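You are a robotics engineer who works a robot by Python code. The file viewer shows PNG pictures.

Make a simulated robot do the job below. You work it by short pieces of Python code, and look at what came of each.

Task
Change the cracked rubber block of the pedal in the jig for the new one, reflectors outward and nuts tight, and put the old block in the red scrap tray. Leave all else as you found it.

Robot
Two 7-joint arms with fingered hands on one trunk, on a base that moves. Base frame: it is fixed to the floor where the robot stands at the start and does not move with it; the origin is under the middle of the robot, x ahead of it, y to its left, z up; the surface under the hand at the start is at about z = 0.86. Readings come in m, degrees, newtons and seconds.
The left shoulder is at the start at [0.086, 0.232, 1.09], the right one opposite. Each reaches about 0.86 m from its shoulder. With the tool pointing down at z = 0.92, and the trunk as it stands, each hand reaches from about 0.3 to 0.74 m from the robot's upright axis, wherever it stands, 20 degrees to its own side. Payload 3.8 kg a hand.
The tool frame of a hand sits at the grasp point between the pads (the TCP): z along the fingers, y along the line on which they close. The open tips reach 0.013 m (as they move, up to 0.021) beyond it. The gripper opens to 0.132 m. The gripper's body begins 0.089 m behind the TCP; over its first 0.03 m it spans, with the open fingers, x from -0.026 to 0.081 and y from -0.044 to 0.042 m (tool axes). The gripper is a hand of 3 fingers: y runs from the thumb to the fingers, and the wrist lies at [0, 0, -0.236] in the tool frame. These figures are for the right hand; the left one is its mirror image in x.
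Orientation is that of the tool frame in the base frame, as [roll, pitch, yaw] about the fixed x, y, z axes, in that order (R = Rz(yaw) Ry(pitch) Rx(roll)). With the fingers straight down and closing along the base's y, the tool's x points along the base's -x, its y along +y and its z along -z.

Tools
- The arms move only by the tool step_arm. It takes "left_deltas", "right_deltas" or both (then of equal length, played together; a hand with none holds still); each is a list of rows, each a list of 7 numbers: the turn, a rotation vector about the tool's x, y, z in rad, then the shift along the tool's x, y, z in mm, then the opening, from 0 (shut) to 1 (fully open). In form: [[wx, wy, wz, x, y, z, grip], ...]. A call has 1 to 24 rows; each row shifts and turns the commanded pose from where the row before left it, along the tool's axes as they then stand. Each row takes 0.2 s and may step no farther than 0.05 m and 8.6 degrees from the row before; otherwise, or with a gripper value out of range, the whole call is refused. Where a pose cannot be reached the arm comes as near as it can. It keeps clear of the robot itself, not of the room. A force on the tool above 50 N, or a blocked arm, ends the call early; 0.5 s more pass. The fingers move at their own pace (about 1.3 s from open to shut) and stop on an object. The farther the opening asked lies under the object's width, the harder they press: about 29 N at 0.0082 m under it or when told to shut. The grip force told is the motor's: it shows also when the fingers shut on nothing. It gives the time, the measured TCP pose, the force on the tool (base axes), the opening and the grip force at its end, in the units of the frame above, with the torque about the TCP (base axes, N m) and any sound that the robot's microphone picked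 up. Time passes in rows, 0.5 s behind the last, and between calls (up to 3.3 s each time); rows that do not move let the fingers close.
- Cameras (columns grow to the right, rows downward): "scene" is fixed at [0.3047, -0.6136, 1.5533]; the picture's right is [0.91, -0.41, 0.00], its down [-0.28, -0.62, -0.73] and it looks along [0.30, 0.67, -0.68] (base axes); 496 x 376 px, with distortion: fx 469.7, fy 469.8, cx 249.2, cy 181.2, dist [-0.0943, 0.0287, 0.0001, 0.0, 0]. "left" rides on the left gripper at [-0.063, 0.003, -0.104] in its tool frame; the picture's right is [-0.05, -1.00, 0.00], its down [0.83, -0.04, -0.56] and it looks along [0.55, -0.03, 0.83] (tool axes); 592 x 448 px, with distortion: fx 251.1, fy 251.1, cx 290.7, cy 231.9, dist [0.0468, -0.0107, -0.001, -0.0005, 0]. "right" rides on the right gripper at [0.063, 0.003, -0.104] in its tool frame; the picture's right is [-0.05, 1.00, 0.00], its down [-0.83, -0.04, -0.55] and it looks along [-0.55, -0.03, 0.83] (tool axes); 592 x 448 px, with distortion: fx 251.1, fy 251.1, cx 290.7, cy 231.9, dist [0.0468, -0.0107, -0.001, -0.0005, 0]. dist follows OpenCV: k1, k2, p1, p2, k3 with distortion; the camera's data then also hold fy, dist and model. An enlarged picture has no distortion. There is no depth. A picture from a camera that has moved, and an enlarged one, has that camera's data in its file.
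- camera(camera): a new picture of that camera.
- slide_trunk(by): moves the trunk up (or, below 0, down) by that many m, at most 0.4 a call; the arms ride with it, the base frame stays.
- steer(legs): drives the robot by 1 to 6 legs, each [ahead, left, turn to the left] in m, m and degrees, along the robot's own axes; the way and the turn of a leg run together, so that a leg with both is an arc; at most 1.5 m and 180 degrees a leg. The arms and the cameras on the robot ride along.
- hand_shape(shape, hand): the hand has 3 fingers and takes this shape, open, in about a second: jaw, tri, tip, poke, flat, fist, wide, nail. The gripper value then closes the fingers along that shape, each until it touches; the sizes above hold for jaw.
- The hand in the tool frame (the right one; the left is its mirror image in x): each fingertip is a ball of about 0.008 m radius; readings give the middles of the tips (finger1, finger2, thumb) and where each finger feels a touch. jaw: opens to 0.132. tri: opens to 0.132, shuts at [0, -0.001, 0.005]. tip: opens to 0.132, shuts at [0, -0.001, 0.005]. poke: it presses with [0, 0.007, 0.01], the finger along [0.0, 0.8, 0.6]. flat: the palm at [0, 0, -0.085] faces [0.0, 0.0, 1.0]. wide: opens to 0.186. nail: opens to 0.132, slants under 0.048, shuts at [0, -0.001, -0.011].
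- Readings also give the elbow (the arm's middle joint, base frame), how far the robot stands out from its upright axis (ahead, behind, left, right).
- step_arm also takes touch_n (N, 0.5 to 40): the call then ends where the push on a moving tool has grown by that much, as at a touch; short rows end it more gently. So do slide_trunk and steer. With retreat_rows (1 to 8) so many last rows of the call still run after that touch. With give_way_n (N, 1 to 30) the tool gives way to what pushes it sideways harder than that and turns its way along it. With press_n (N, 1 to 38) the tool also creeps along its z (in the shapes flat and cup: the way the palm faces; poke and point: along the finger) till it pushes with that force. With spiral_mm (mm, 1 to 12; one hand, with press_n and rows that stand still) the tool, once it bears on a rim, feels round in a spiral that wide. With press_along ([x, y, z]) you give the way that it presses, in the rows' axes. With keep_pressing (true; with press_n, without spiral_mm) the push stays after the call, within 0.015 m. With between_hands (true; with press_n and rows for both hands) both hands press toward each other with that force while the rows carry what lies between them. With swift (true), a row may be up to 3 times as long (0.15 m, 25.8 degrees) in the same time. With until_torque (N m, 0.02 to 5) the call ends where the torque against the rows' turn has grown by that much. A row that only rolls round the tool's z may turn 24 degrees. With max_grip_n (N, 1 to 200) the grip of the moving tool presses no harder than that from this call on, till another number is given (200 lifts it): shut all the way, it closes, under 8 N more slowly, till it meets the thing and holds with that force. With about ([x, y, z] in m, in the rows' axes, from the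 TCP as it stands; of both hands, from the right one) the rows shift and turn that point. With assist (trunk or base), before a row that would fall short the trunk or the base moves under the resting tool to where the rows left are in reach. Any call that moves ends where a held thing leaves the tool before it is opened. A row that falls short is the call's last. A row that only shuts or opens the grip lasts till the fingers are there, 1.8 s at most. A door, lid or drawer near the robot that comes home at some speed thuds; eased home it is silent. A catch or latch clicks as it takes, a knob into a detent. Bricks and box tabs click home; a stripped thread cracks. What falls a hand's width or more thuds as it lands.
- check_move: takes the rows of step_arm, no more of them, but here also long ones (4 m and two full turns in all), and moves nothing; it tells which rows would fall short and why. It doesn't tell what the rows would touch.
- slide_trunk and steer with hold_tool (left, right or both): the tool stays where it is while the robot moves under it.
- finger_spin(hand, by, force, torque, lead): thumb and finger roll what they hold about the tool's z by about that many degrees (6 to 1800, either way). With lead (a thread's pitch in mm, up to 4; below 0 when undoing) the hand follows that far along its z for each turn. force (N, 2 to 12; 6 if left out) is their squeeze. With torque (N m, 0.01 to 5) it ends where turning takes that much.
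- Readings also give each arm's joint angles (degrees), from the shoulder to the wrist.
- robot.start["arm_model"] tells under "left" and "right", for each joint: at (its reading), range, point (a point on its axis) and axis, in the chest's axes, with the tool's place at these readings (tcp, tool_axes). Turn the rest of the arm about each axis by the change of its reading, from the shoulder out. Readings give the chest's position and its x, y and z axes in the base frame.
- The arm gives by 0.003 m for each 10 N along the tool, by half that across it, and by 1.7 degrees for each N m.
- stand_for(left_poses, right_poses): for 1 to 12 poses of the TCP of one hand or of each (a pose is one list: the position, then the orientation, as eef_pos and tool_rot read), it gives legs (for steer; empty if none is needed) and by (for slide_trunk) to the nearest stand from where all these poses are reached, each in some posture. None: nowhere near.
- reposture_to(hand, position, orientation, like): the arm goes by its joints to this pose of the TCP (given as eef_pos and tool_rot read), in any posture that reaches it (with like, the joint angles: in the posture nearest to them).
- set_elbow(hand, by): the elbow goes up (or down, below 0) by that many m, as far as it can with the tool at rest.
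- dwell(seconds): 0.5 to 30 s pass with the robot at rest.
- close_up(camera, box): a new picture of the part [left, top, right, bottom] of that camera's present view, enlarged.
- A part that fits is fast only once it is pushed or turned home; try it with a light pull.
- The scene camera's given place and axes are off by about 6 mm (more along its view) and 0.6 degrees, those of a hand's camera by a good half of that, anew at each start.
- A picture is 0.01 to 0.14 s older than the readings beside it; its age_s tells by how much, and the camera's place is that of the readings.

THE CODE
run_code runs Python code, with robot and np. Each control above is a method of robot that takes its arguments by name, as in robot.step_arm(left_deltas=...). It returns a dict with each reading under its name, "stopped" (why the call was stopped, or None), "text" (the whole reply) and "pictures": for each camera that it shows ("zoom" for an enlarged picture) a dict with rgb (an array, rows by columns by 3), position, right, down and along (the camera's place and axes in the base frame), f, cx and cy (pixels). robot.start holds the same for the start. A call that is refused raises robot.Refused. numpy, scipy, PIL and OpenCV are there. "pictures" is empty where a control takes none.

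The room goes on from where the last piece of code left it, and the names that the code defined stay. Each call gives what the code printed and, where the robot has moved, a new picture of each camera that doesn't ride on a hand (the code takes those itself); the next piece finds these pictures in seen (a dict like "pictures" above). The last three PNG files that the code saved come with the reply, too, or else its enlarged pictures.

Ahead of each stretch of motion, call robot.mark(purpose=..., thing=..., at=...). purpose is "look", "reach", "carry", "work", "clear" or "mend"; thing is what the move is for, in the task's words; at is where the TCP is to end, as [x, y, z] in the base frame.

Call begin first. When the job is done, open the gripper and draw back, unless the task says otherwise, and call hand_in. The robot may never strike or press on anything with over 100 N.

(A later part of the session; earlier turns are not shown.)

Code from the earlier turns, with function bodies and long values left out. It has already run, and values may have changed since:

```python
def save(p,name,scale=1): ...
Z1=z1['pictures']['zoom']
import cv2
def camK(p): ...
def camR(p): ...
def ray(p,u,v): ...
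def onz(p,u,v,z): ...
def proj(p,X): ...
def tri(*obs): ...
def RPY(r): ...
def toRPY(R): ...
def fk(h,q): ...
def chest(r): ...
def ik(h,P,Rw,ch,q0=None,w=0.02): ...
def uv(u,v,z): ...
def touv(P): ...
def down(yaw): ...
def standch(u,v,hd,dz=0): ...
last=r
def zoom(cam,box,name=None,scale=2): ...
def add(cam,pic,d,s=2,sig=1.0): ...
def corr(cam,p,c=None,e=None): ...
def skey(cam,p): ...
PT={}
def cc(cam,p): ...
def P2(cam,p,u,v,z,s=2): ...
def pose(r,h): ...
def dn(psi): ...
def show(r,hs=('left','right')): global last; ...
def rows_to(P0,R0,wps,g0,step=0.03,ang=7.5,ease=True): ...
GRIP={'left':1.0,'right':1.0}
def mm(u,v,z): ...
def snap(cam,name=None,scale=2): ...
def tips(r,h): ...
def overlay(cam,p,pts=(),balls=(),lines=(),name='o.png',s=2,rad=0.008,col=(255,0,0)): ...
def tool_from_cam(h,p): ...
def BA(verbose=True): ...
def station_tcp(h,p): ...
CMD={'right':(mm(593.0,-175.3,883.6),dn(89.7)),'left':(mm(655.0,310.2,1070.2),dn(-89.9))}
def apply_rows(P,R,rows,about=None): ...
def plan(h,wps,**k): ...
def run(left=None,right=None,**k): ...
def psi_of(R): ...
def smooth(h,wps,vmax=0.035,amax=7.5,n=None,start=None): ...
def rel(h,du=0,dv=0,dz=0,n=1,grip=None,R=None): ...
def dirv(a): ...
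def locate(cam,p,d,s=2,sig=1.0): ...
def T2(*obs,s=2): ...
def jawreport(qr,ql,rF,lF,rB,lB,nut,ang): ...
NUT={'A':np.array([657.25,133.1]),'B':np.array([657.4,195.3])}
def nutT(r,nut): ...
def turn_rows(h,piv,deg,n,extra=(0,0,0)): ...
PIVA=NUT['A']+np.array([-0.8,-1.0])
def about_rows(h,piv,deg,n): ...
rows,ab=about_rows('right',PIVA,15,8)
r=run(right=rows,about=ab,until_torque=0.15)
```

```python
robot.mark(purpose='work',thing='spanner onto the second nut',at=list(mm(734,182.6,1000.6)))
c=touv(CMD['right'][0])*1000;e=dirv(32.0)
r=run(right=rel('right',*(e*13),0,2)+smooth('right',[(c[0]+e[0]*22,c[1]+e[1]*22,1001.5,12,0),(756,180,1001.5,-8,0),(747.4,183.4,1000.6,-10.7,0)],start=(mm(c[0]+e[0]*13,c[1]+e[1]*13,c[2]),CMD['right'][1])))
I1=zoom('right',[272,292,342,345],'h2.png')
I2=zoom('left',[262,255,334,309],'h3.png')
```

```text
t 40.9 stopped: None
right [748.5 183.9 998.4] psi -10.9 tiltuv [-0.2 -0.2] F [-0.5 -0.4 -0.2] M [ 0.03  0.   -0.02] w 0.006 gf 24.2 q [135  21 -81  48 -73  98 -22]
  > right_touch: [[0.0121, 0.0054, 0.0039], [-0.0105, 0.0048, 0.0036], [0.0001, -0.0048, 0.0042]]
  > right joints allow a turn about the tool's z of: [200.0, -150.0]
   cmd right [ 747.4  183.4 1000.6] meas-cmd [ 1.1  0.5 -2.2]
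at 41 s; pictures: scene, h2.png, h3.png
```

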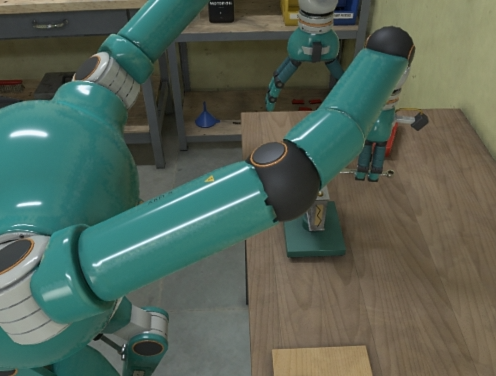

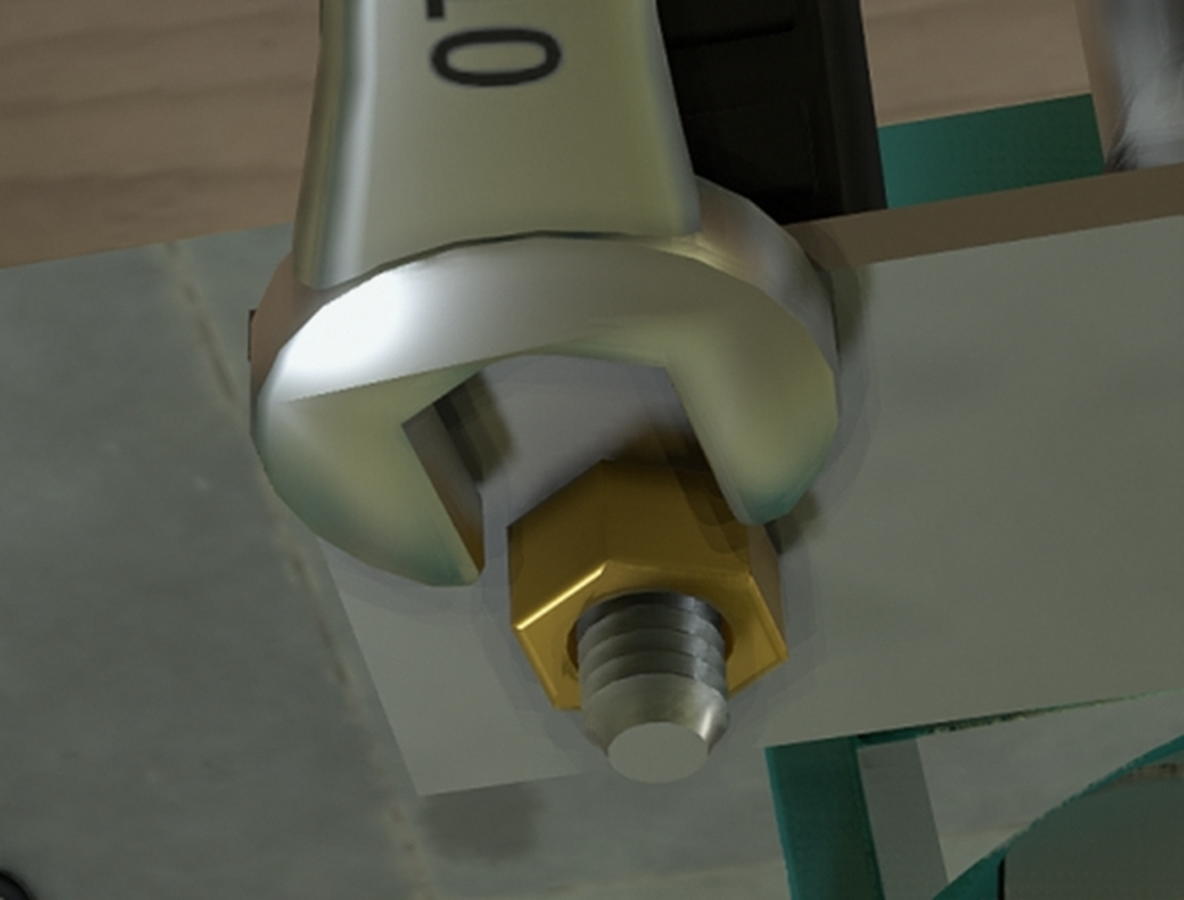

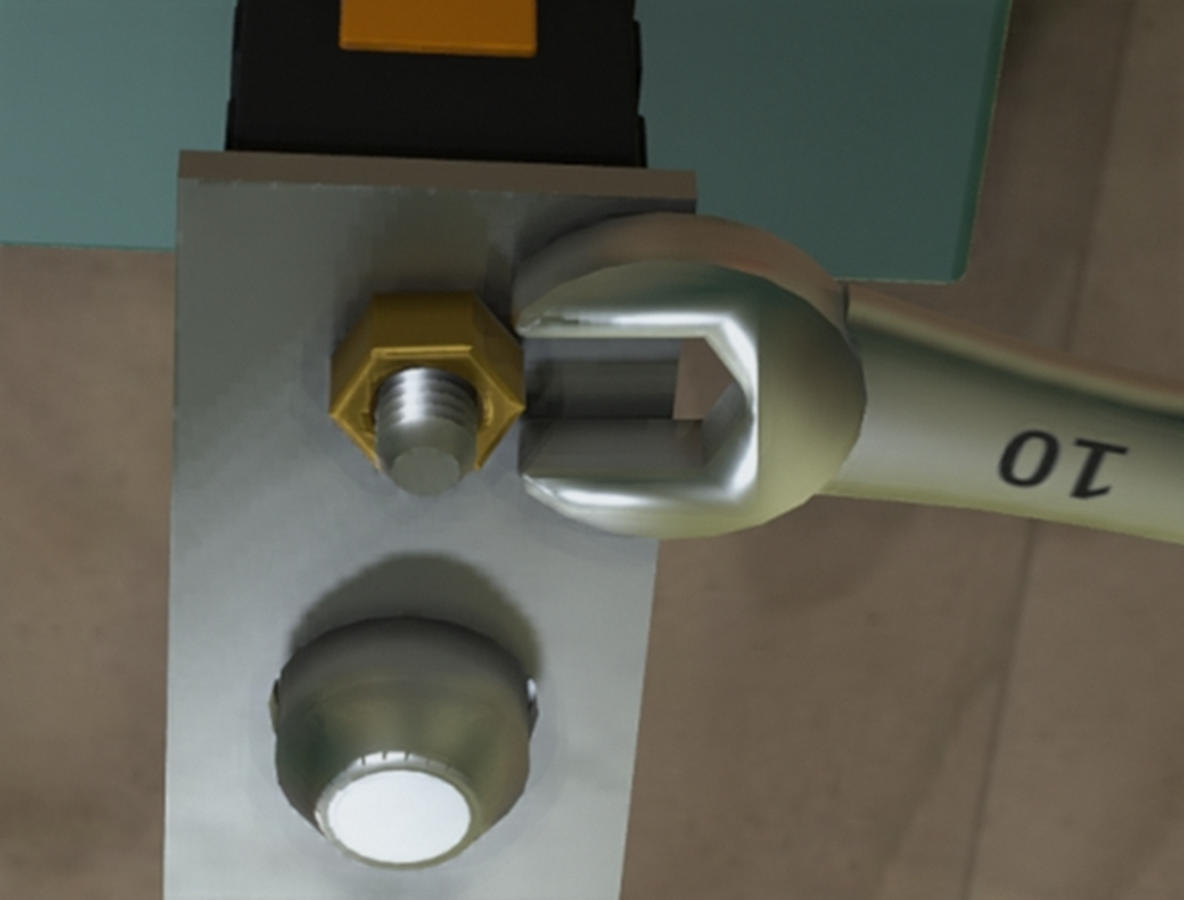

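```python
qr=locate('right',I1,dict(sB=(658,752),pFL=(423,796)))
ql=locate('left',I2,dict(sB=(426,471),pFL=(178,179),pBL=(697,199),dome=(399,815)))
jawreport(qr,ql,(402,427),(704,338),(665,367),(708,480),NUT['B'],185)
```

```text
locate right 1.5 [ 0.66 -0.12 -0.17]
  locate left 1.28 [-0.4   0.19  0.28]
roots [673.3  201.89 995.29] [0.0, 0.0] [674.55 191.14 995.69] [0.25, 0.25] 
 to go along 13.67 lateral (left of jaw dir) -0.23 duv [-13.64  -0.96] top z 995.49 rootline dir 96.6
at 41 s; pictures: none, as the robot has not moved
```

```python
r=run(right=rel('right',-13.1,-0.9,0.1,4),touch_n=4)
I1=zoom('right',[272,292,342,345],'h1.png')
if not r['stopped']:
    robot.mark(purpose='work',thing='loosen the second nut',at=list(mm(734,215,1000.6)))
    PIVB=NUT['B']+np.array([-0.4,-0.6])
    rows,ab=about_rows('right',PIVB,21,14)
    r=run(right=rows,about=ab,until_torque=0.15)
    print('T',round(nutT(r,NUT['B']),2),r['right_fingertips'])
I2=zoom('right',[272,292,342,345],'h2.png')
I3=zoom('left',[250,255,390,350],'h3.png')
```

```text
t 42.0 stopped: None
right [735.  183.8 998.5] psi -10.9 tiltuv [-0.1 -0.2] F [ 0.6 -0.4  0. ] M [-0.03 -0.02  0.  ] w 0.006 gf 23.9 q [136  23 -82  54 -70  96 -19]
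  > right_touch: [[0.0119, 0.0059, 0.004], [-0.0117, 0.006, 0.0046], [-0.0001, -0.0049, 0.0038]]
  > right joints allow a turn about the tool's z of: [200.0, -150.0]
   cmd right [ 734.3  182.5 1000.7] meas-cmd [ 0.7  1.3 -2.2]
t 45.0 stopped: None
right [734.9 211.5 998.7] psi 10.0 tiltuv [-0.4 -0.3] F [2.7 0.3 0.6] M [ 0.   -0.01  0.  ] w 0.006 gf 24.3 q [137  17 -81  46 -72  98 -42]
  > right_touch: [[0.012, 0.0058, 0.0042], [-0.0109, 0.0062, 0.0041], [0.0, -0.0047, 0.0042]]
  > right joints allow a turn about the tool's z of: [220.0, -130.0]
   cmd right [ 733.5  211.  1000.7] meas-cmd [ 1.4  0.5 -2. ]
T -0.02 [[0.0121, 0.0109, 0.0049], [-0.0124, 0.0112, 0.0045], [0.0002, -0.011, 0.0036]]
at 45 s; pictures: scene, h1.png, h2.png, h3.png
```

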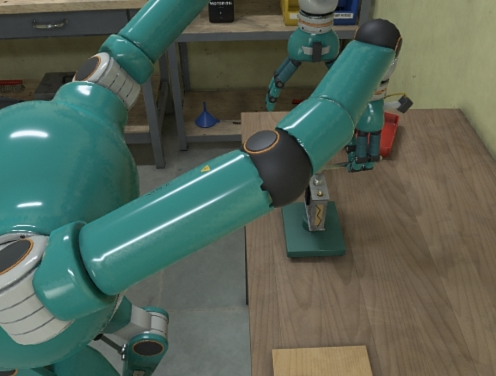

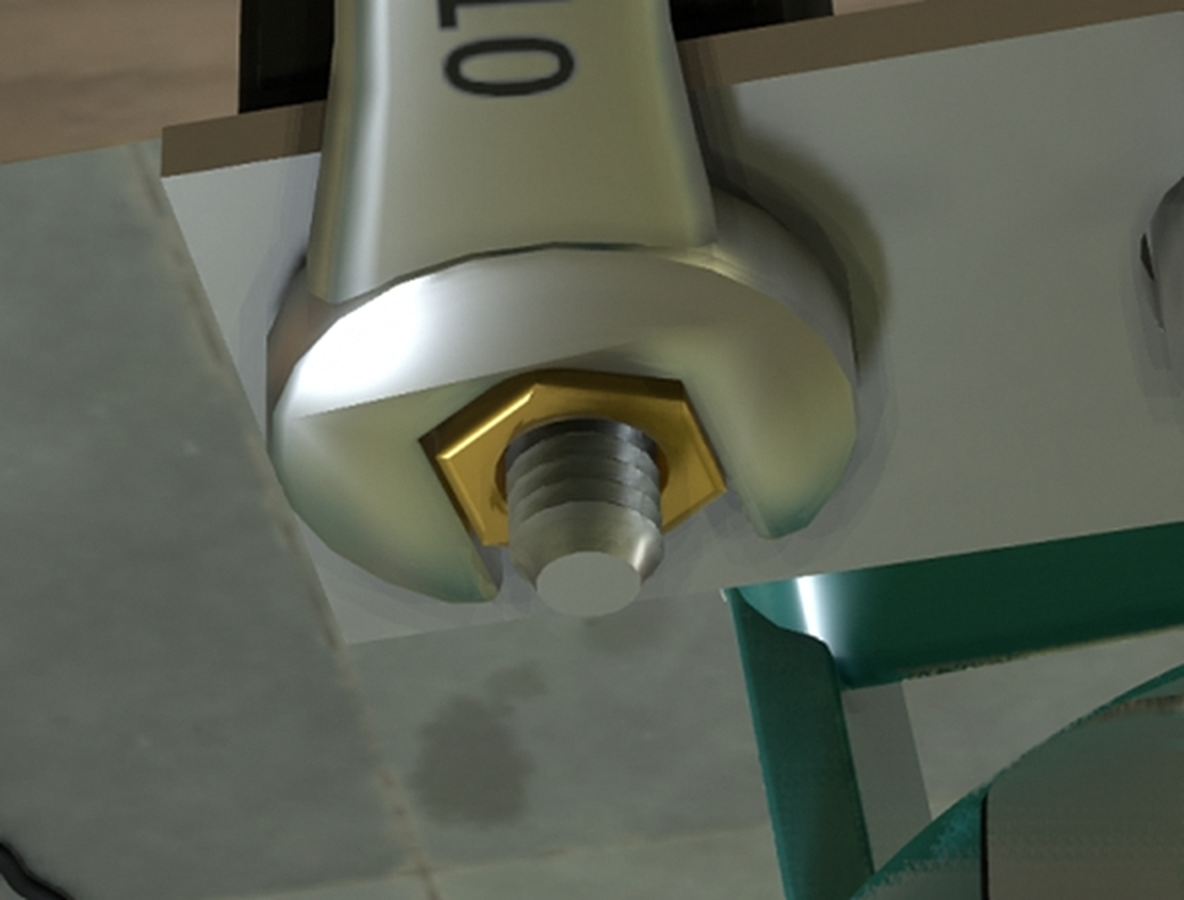

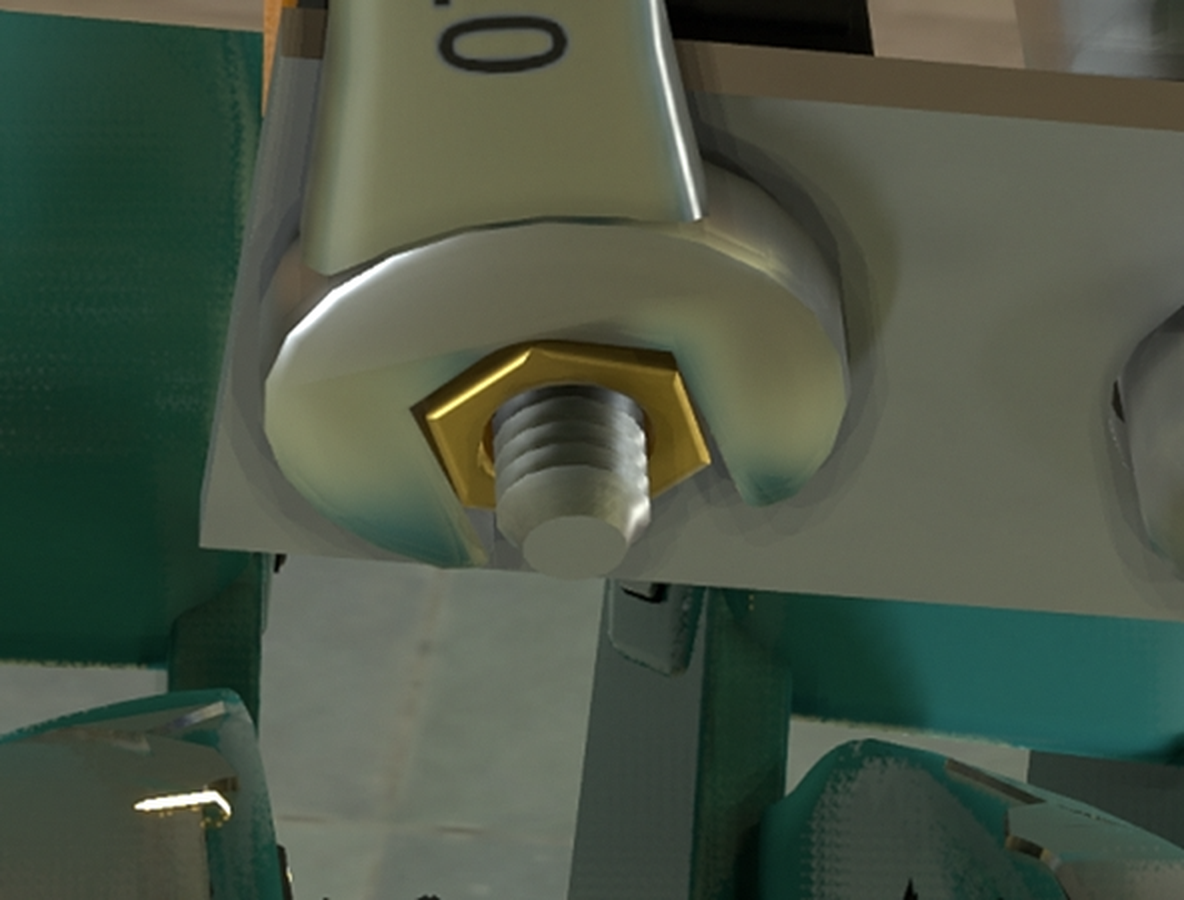

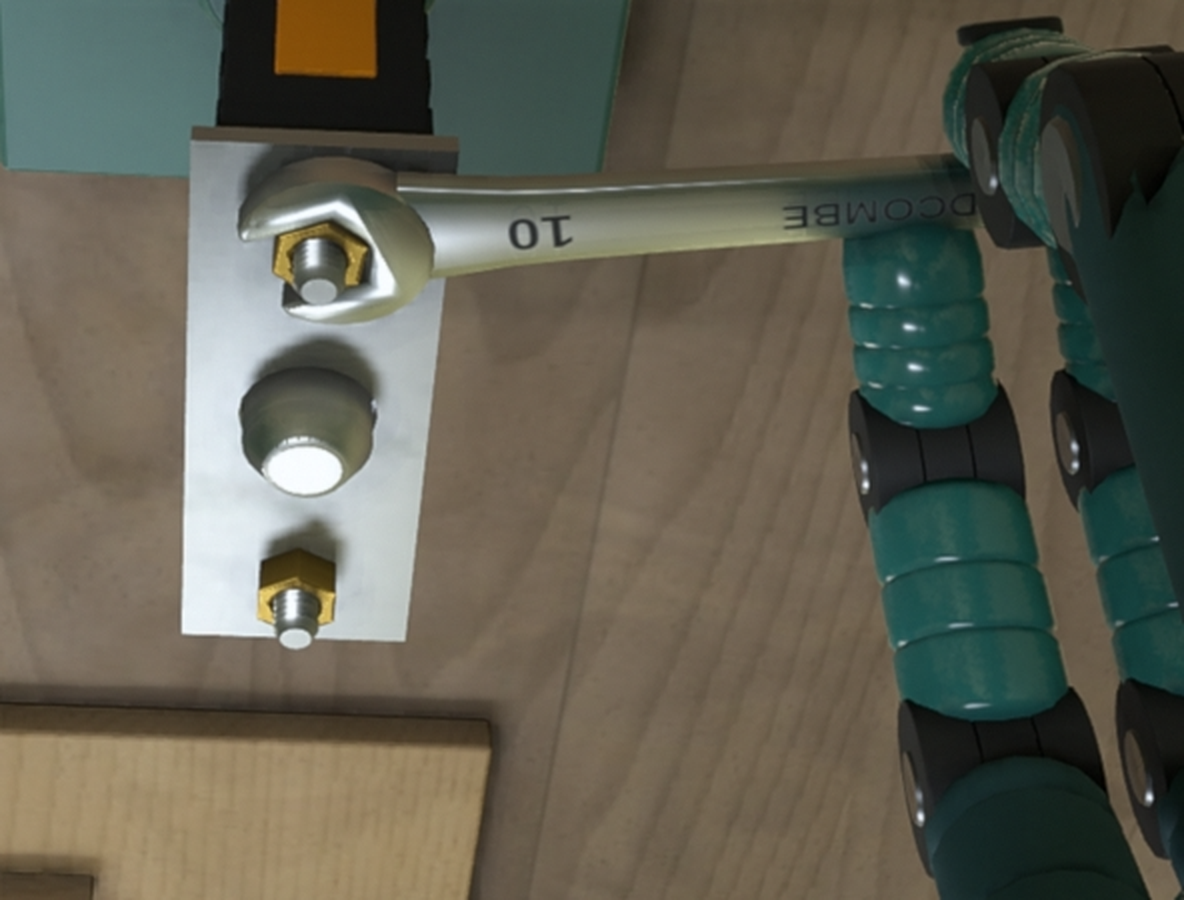

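```python
robot.mark(purpose='carry',thing='spanner back to its rests',at=list(mm(596.5,-174.8,885)))
c=touv(CMD['right'][0])*1000;e=dirv(26.0)
rows=rel('right',*(e*14),0.5,2)
st=apply_rows(*CMD['right'],rows)
rows+=smooth('right',[(c[0]+e[0]*20,c[1]+e[1]*14,1014,10,0),(735,70,1022,18,0),(650,-95,985,65,0),(597,-173,912,89,0),(596.5,-174.8,889,89,0)],start=st,vmax=0.04)
print(len(rows))
r=run(right=rows)
I1=zoom('right',[200,70,410,345],'h1.png');I2=zoom('left',[225,340,290,390],'h2.png')
```

```text
22
t 46.7 stopped: stopped in row 7 (right hand): the held thing left the tool; the commanded pose is now the measured one
right [ 750.5  211.8 1015.7] psi 10.1 tiltuv [ 0.1 -0.3] F [ 0.5 -0.7  0.7] M [ 0.    0.   -0.01] w 0.0 gf 24.2 q [138  13 -81  34 -73 101 -48]
  > right joints allow a turn about the tool's z of: [220.0, -120.0]
  > stopped in row 7 (right hand): the held thing left the tool; the commanded pose is now the measured one
at 47 s; pictures: scene, h1.png, h2.png
```

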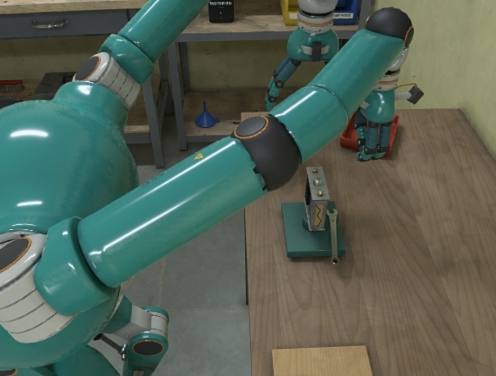

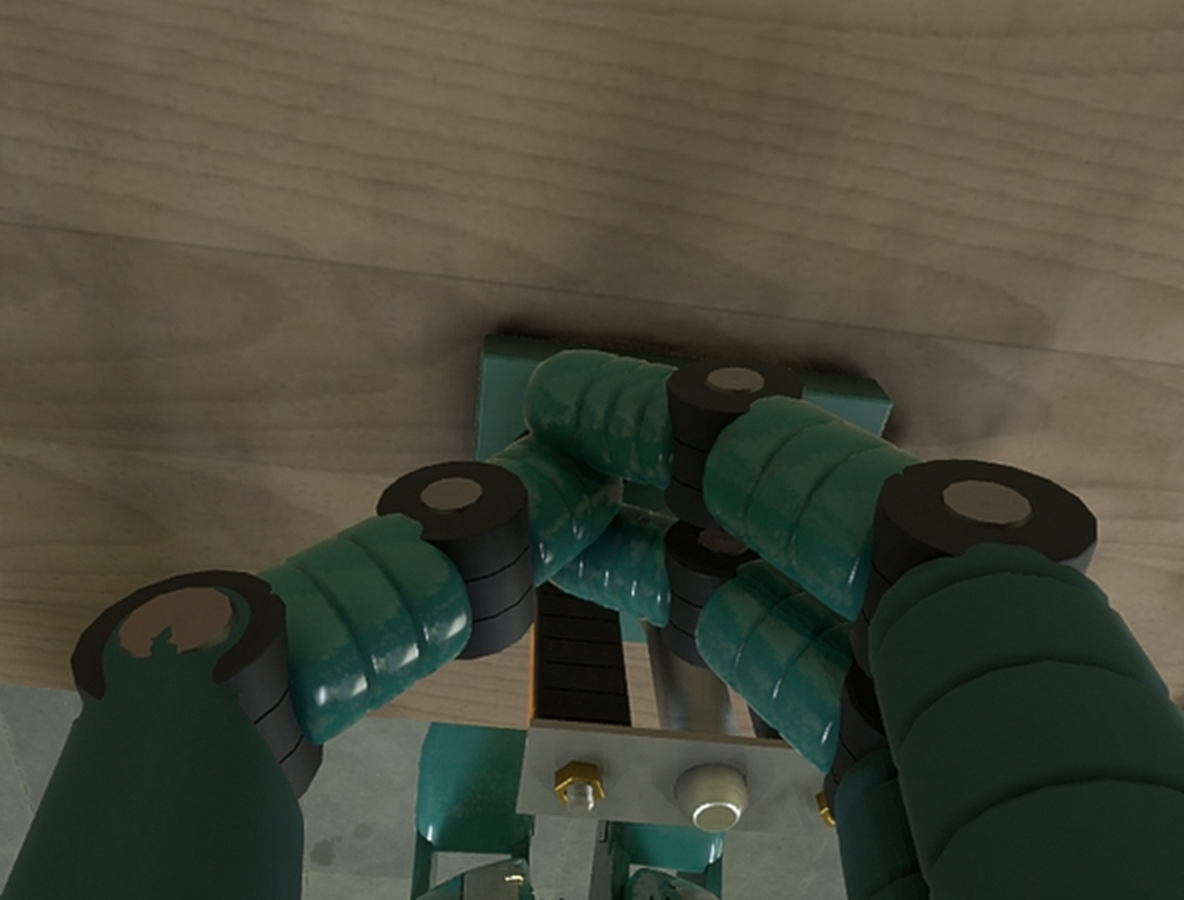

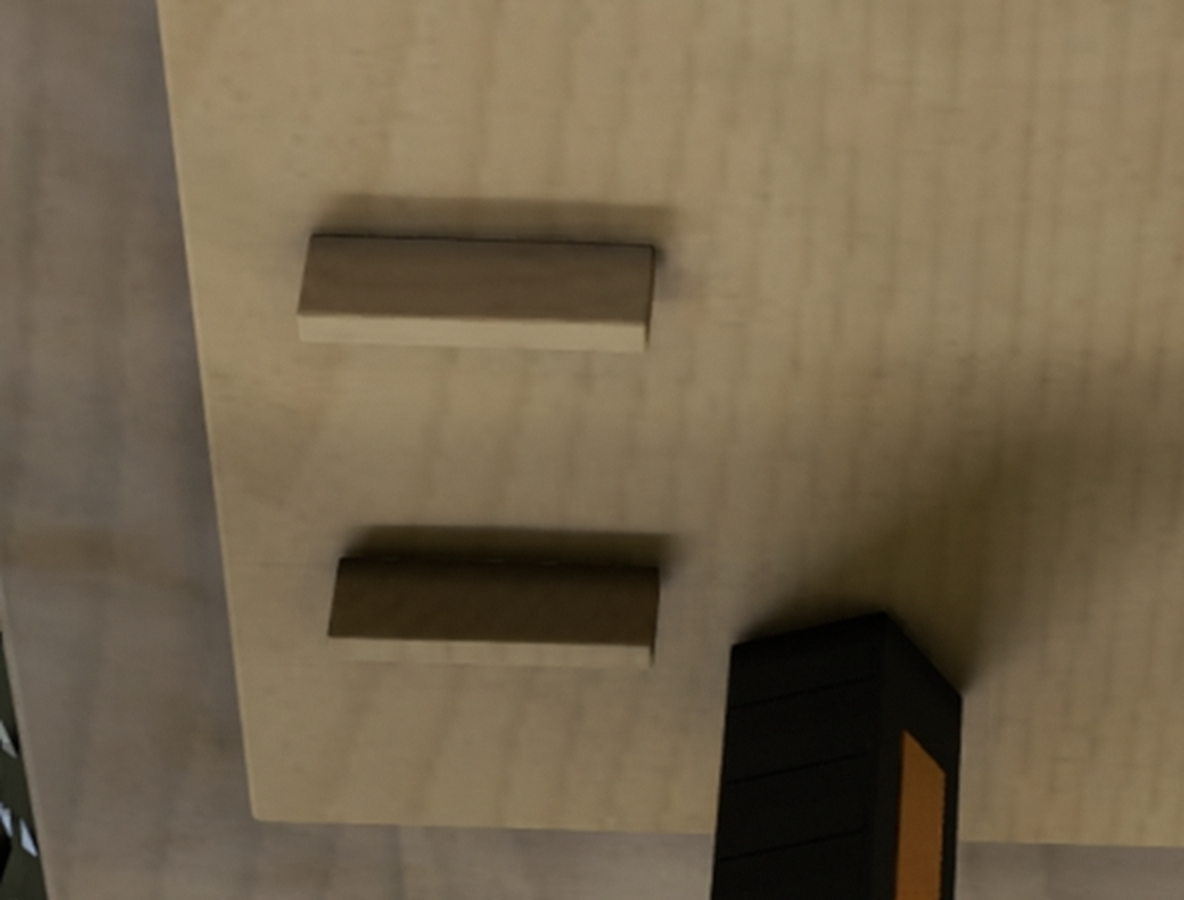

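```python
J0=snap('left','l.png')
J1=zoom('scene',[295,190,365,275],'j1.png')
J2=zoom('left',[270,180,370,310],'j2.png')
```

```text
at 47 s; pictures: l.png, j1.png, j2.png
```

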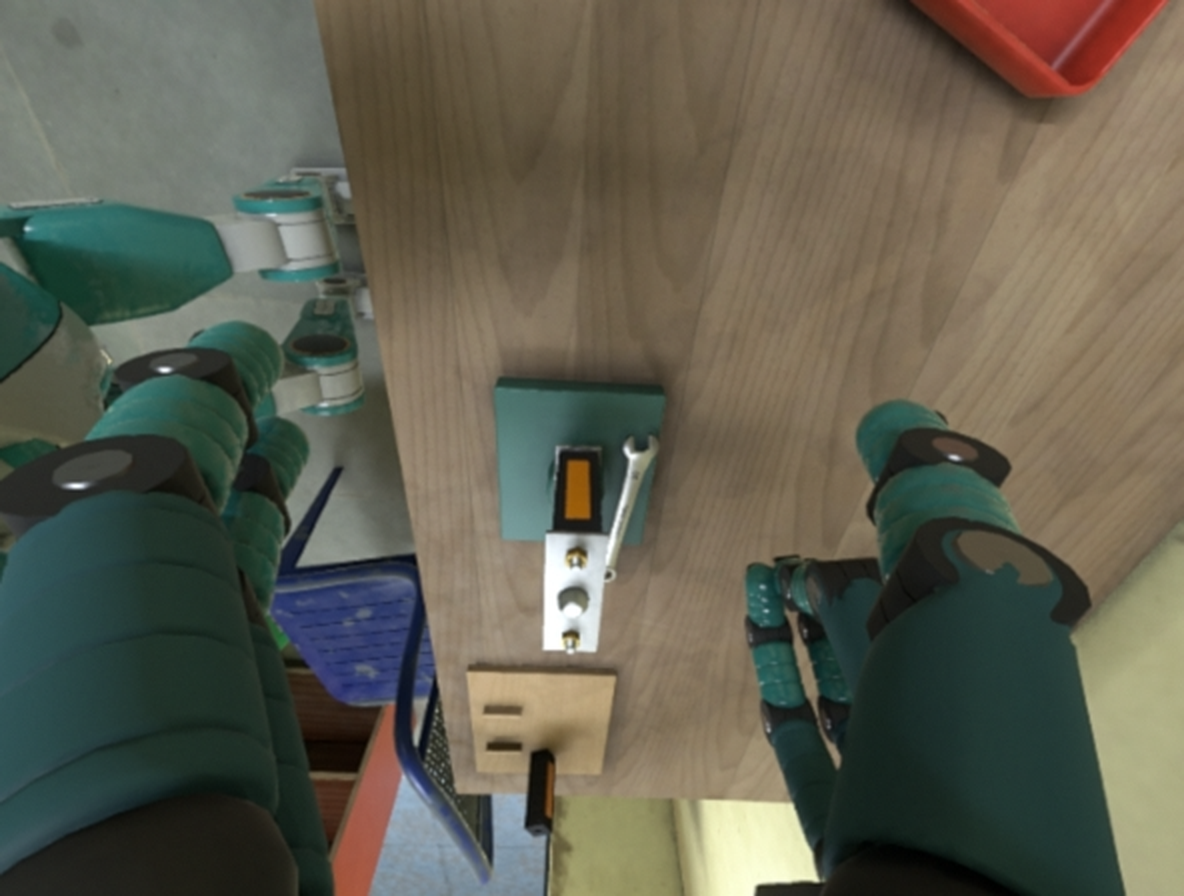

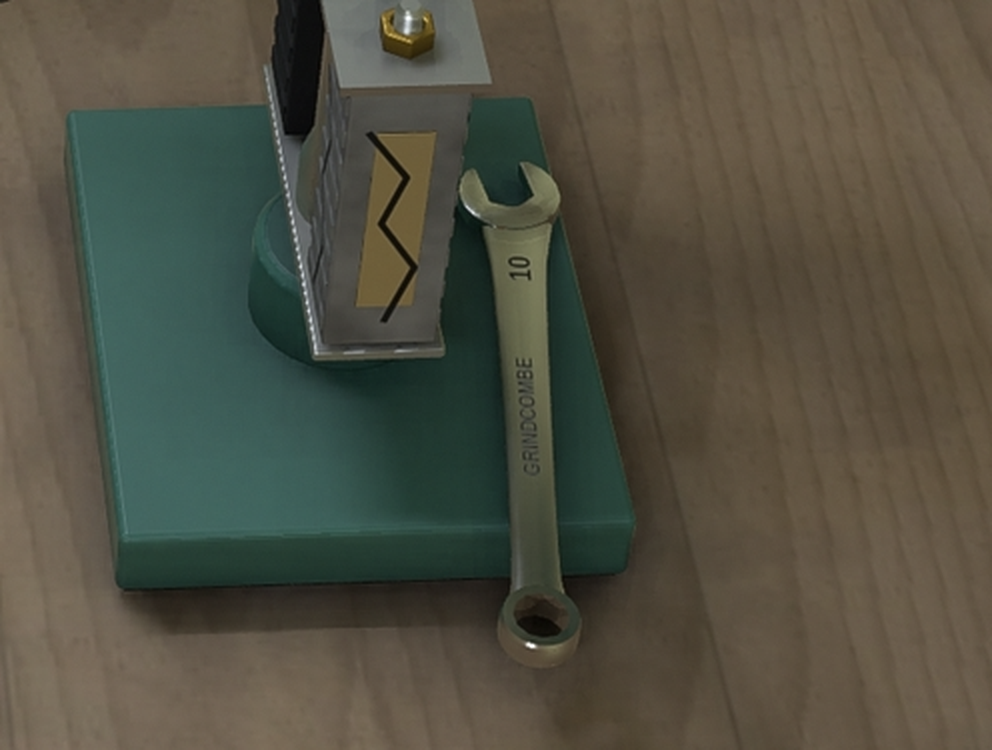

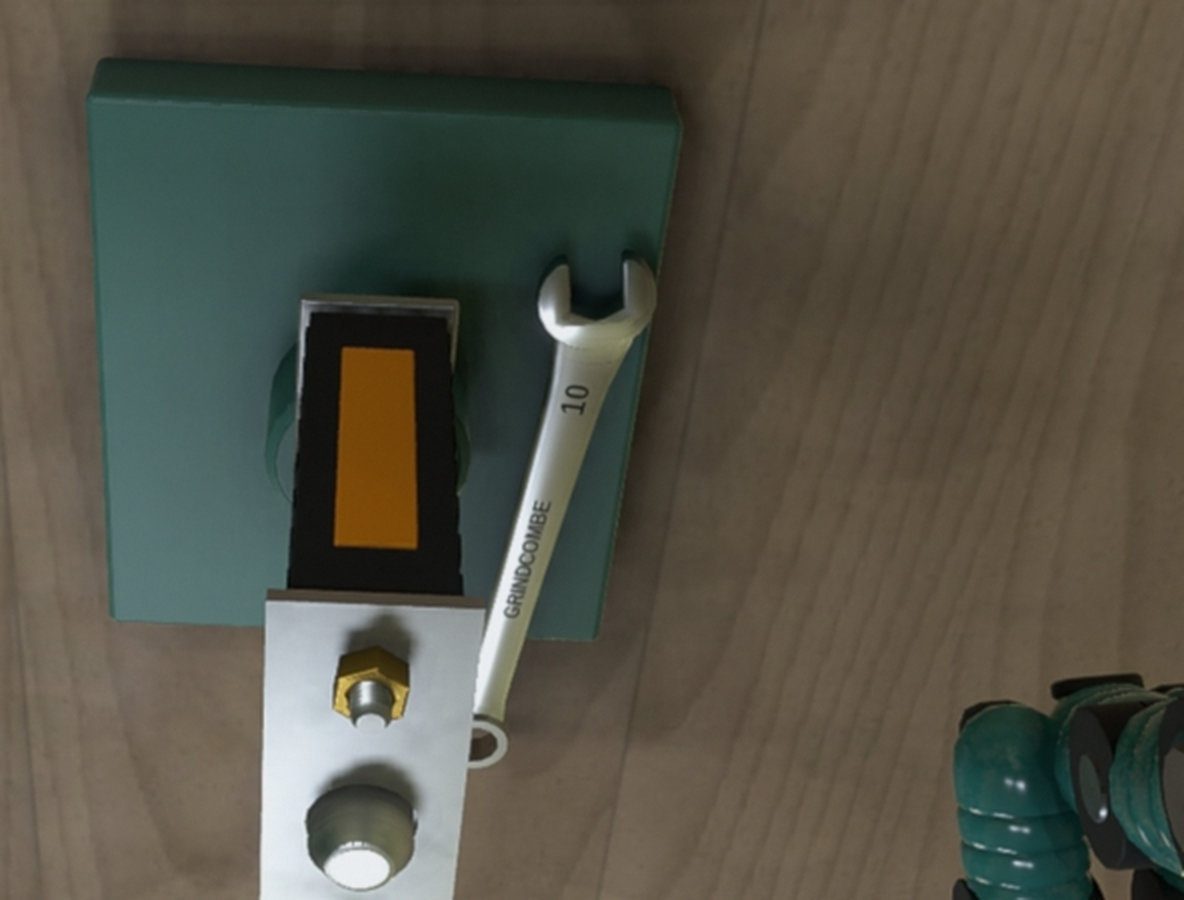

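```python
for n in ('nFL','nBL','nBR','nFR','nH'): print(n,(touv(PT[n])*1000).round(1))
print('spanner ring',T2((cc('scene',J1),541,614),(cc('left',J2),482,742)))
robot.mark(purpose='reach',thing='new block',at=list(mm(638.3,-244,925)))
GRIP['right']=0.0
r=run(right=smooth('right',[(725,80,1030,14,0.3),(660,-170,1015,24,0.9),(638.3,-244,985,26.6,1.0)],vmax=0.04),max_grip_n=12)
r=robot.hand_shape(shape='tri',hand='right');show(r,['right']);print(r['right_fingertips'])
robot.mark(purpose='reach',thing='nut over the good block',at=list(mm(657.4,195.3,985)))
r=robot.hand_shape(shape='nail',hand='left');show(r,['left']);print(r['left_fingertips'])
K0=snap('right','r.png');K1=snap('left','l.png')
```

```text
nFL [ 623.  -237.8  944. ]
nBL [ 642.2 -228.2  944. ]
nBR [ 652.5 -249.3  944. ]
nFR [ 633.2 -258.6  944.1]
nH [ 637.8 -243.6  944. ]
spanner ring (array([687.361 ,  71.9843, 884.6579]), [1.4, 1.4])
t 50.4 stopped: None
right [ 638.1 -246.2  982.9] psi 26.4 tiltuv [-0.1 -0. ] F [ 0.6  0.2 -0.3] M [0.03 0.   0.02] w 0.1249 gf 0.0 q [117  97 -74 107 -72  97 -78]
  > right joints allow a turn about the tool's z of: [250.0, -90.0]
   cmd right [ 638.3 -244.   985. ] meas-cmd [-0.2 -2.2 -2.1]
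t 51.4 stopped: None
right [ 638.4 -245.8  983.1] psi 26.4 tiltuv [-0.1  0. ] F [0.2 0.1 0.5] M [0.   0.02 0.  ] w 0.1314 gf 0.1 q [117  97 -74 107 -72  97 -78]
[[0.0122, 0.0736, 0.0047], [-0.0122, 0.0737, 0.0053], [0.0005, -0.075, 0.0036]]
t 52.3 stopped: None
left [ 654.8  310.1 1069.7] psi -90.0 tiltuv [-0.1  0.1] F [-0.1  0.3 -0.6] M [-0.01 -0.   -0.02] w 0.1319 gf 0.1 q [146  74 -92 100 -60  98  56]
[[-0.0126, 0.0734, 0.0054], [0.012, 0.0739, 0.0043], [0.0002, -0.0756, 0.0047]]
at 52 s; pictures: scene, r.png, l.png
```

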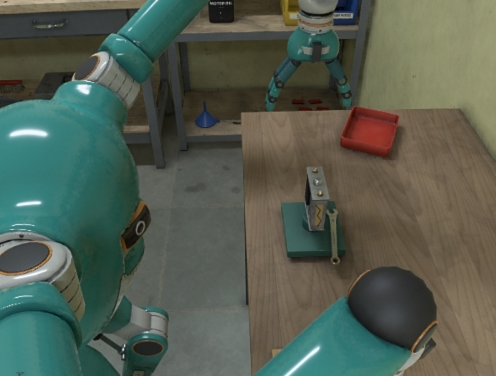

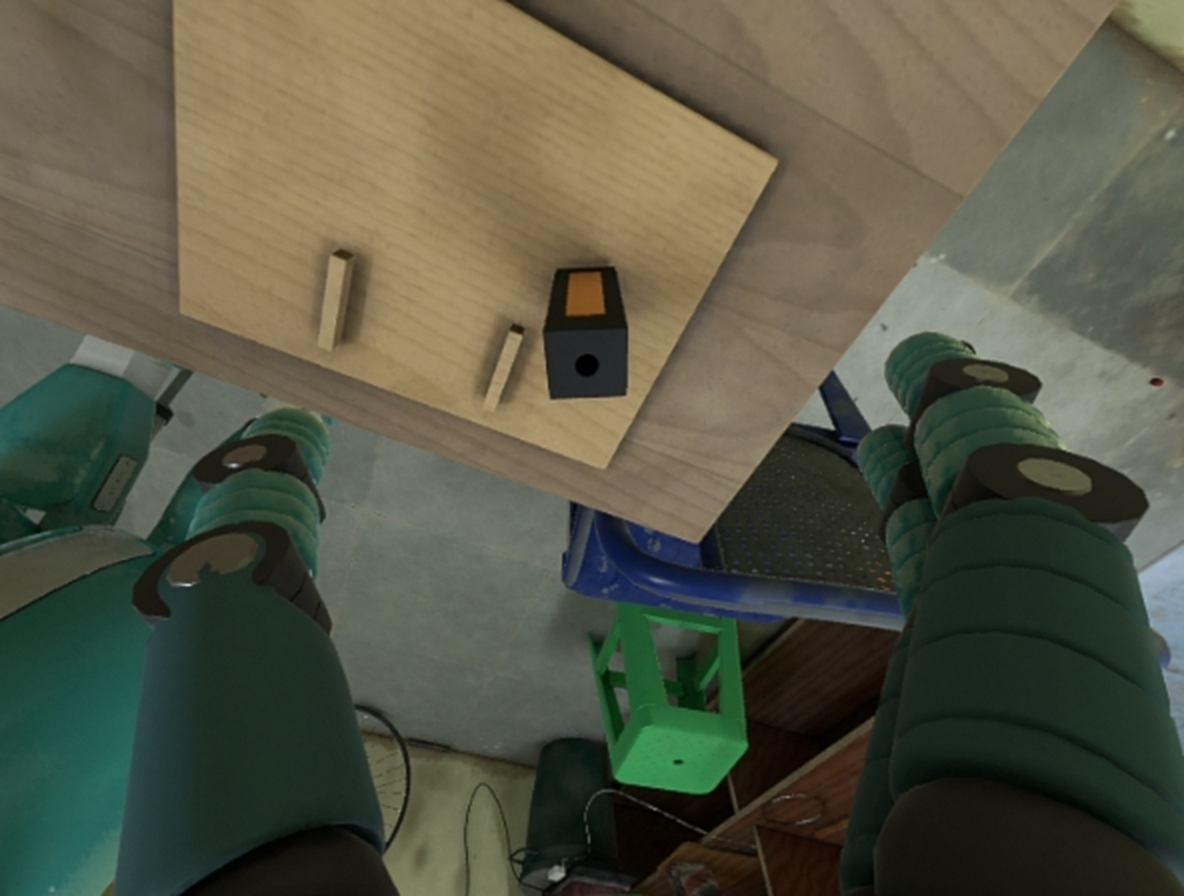

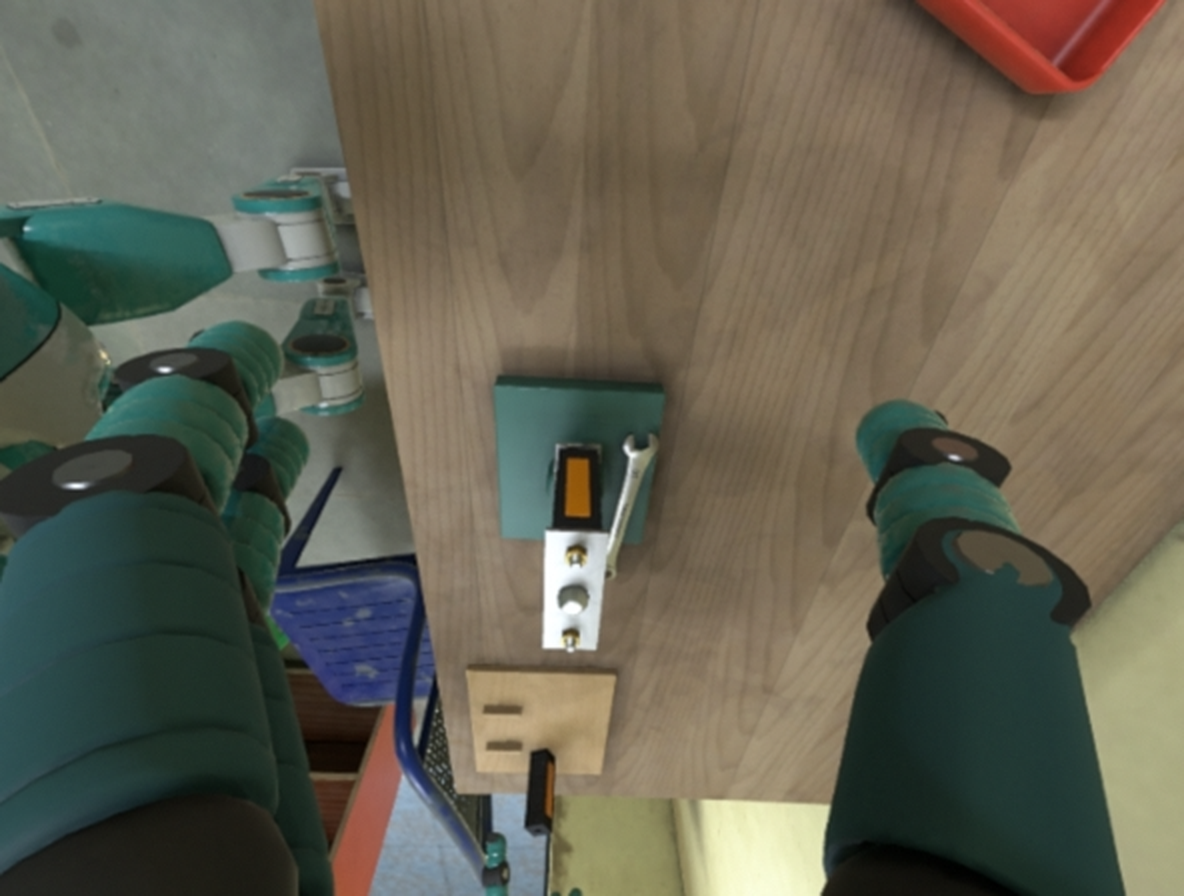

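```python
CMD['right']=((pose(last,'right')[0]+tool_from_cam('right',K0)[0])/2,dn(26.45))
r=run(left=smooth('left',[(656.5,235,1045,-95,0.25),(657.4,195.3,1005,-98,0.16)],vmax=0.02),max_grip_n=6)
print(r['left_fingertips'])
K2=snap('left','l.png');K3=zoom('scene',[295,140,345,200],'k3.png')
```

```text
t 54.9 stopped: None
left [ 657.4  197.4 1006.6] psi -97.9 tiltuv [-0.4  0.3] F [0.1 0.  1.3] M [ 0.01 -0.01  0.02] w 0.0245 gf 5.4 q [141  58 -91  99 -62  88  61]
  > left joints allow a turn about the tool's z of: [240.0, -130.0]
   cmd left [ 657.4  195.3 1005. ] meas-cmd [0.  2.1 1.6]
[[-0.0123, 0.0179, -0.0114], [0.0119, 0.0178, -0.0109], [-0.0002, -0.022, -0.0116]]
at 55 s; pictures: scene, l.png, k3.png
```

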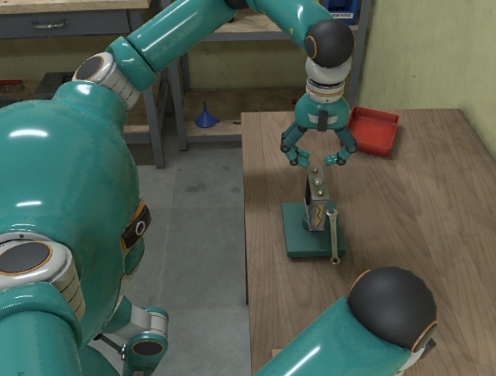

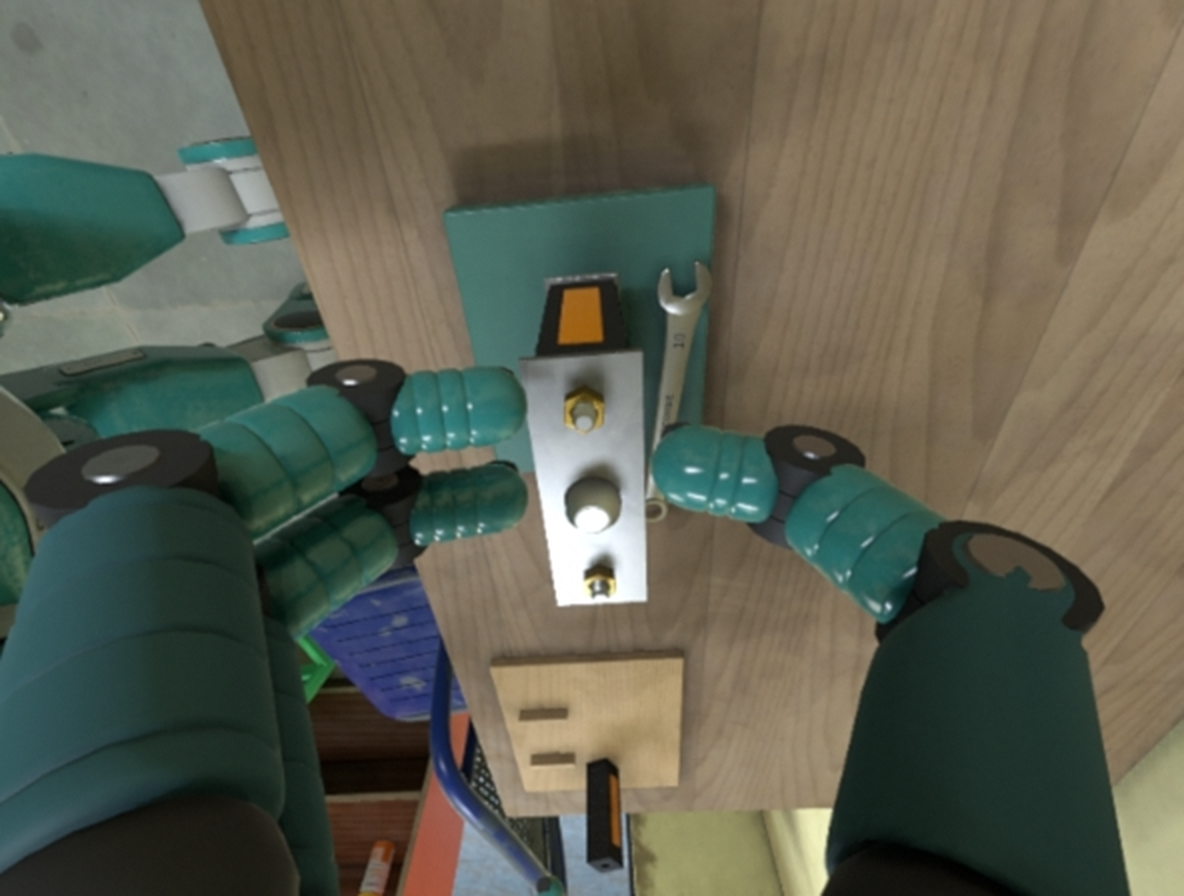

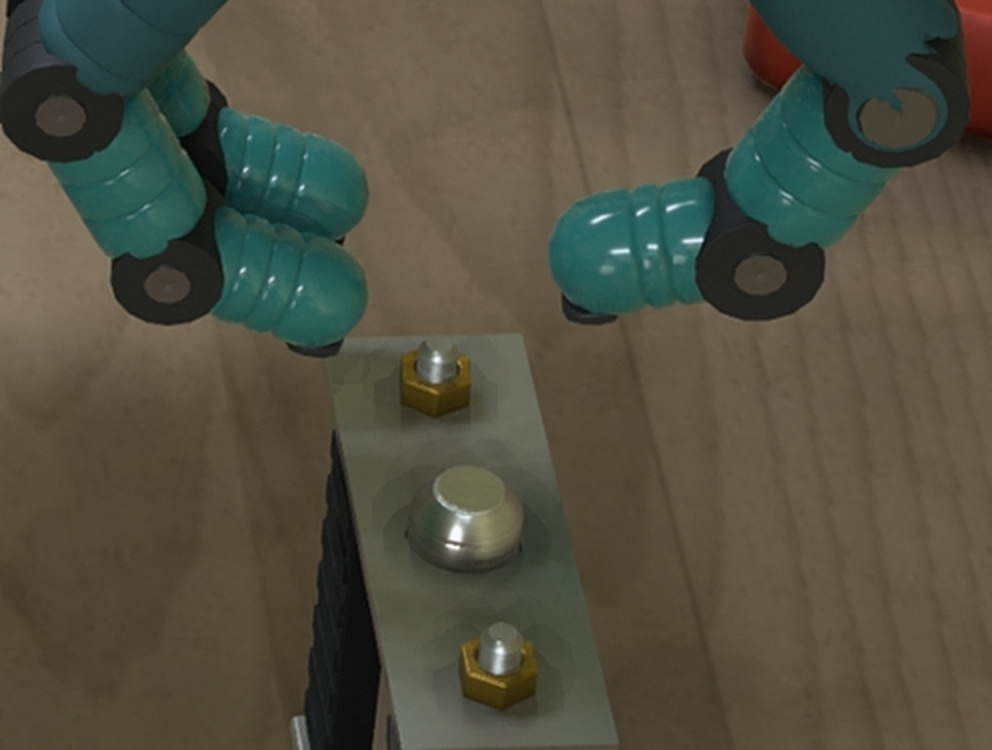

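```python
Z1b=zoom('scene',[290,160,350,240])
a=cv2.cvtColor(Z1['rgb'],cv2.COLOR_RGB2GRAY).astype(np.float32);b=cv2.cvtColor(Z1b['rgb'],cv2.COLOR_RGB2GRAY).astype(np.float32)
print(cv2.phaseCorrelate(a[180:330,205:275],b[180:330,205:275]))
K4=zoom('left',[250,165,340,310],'k4.png')
K5=zoom('left',[255,180,335,240],'k5.png')
print(touv(tool_from_cam('left',K4)[0]))
```

```text
((-0.09362148109607205, -0.056707812449815265), 0.955377612820378)
[0.6579 0.1969 1.0053]
at 55 s; pictures: k4.png, k5.png
```

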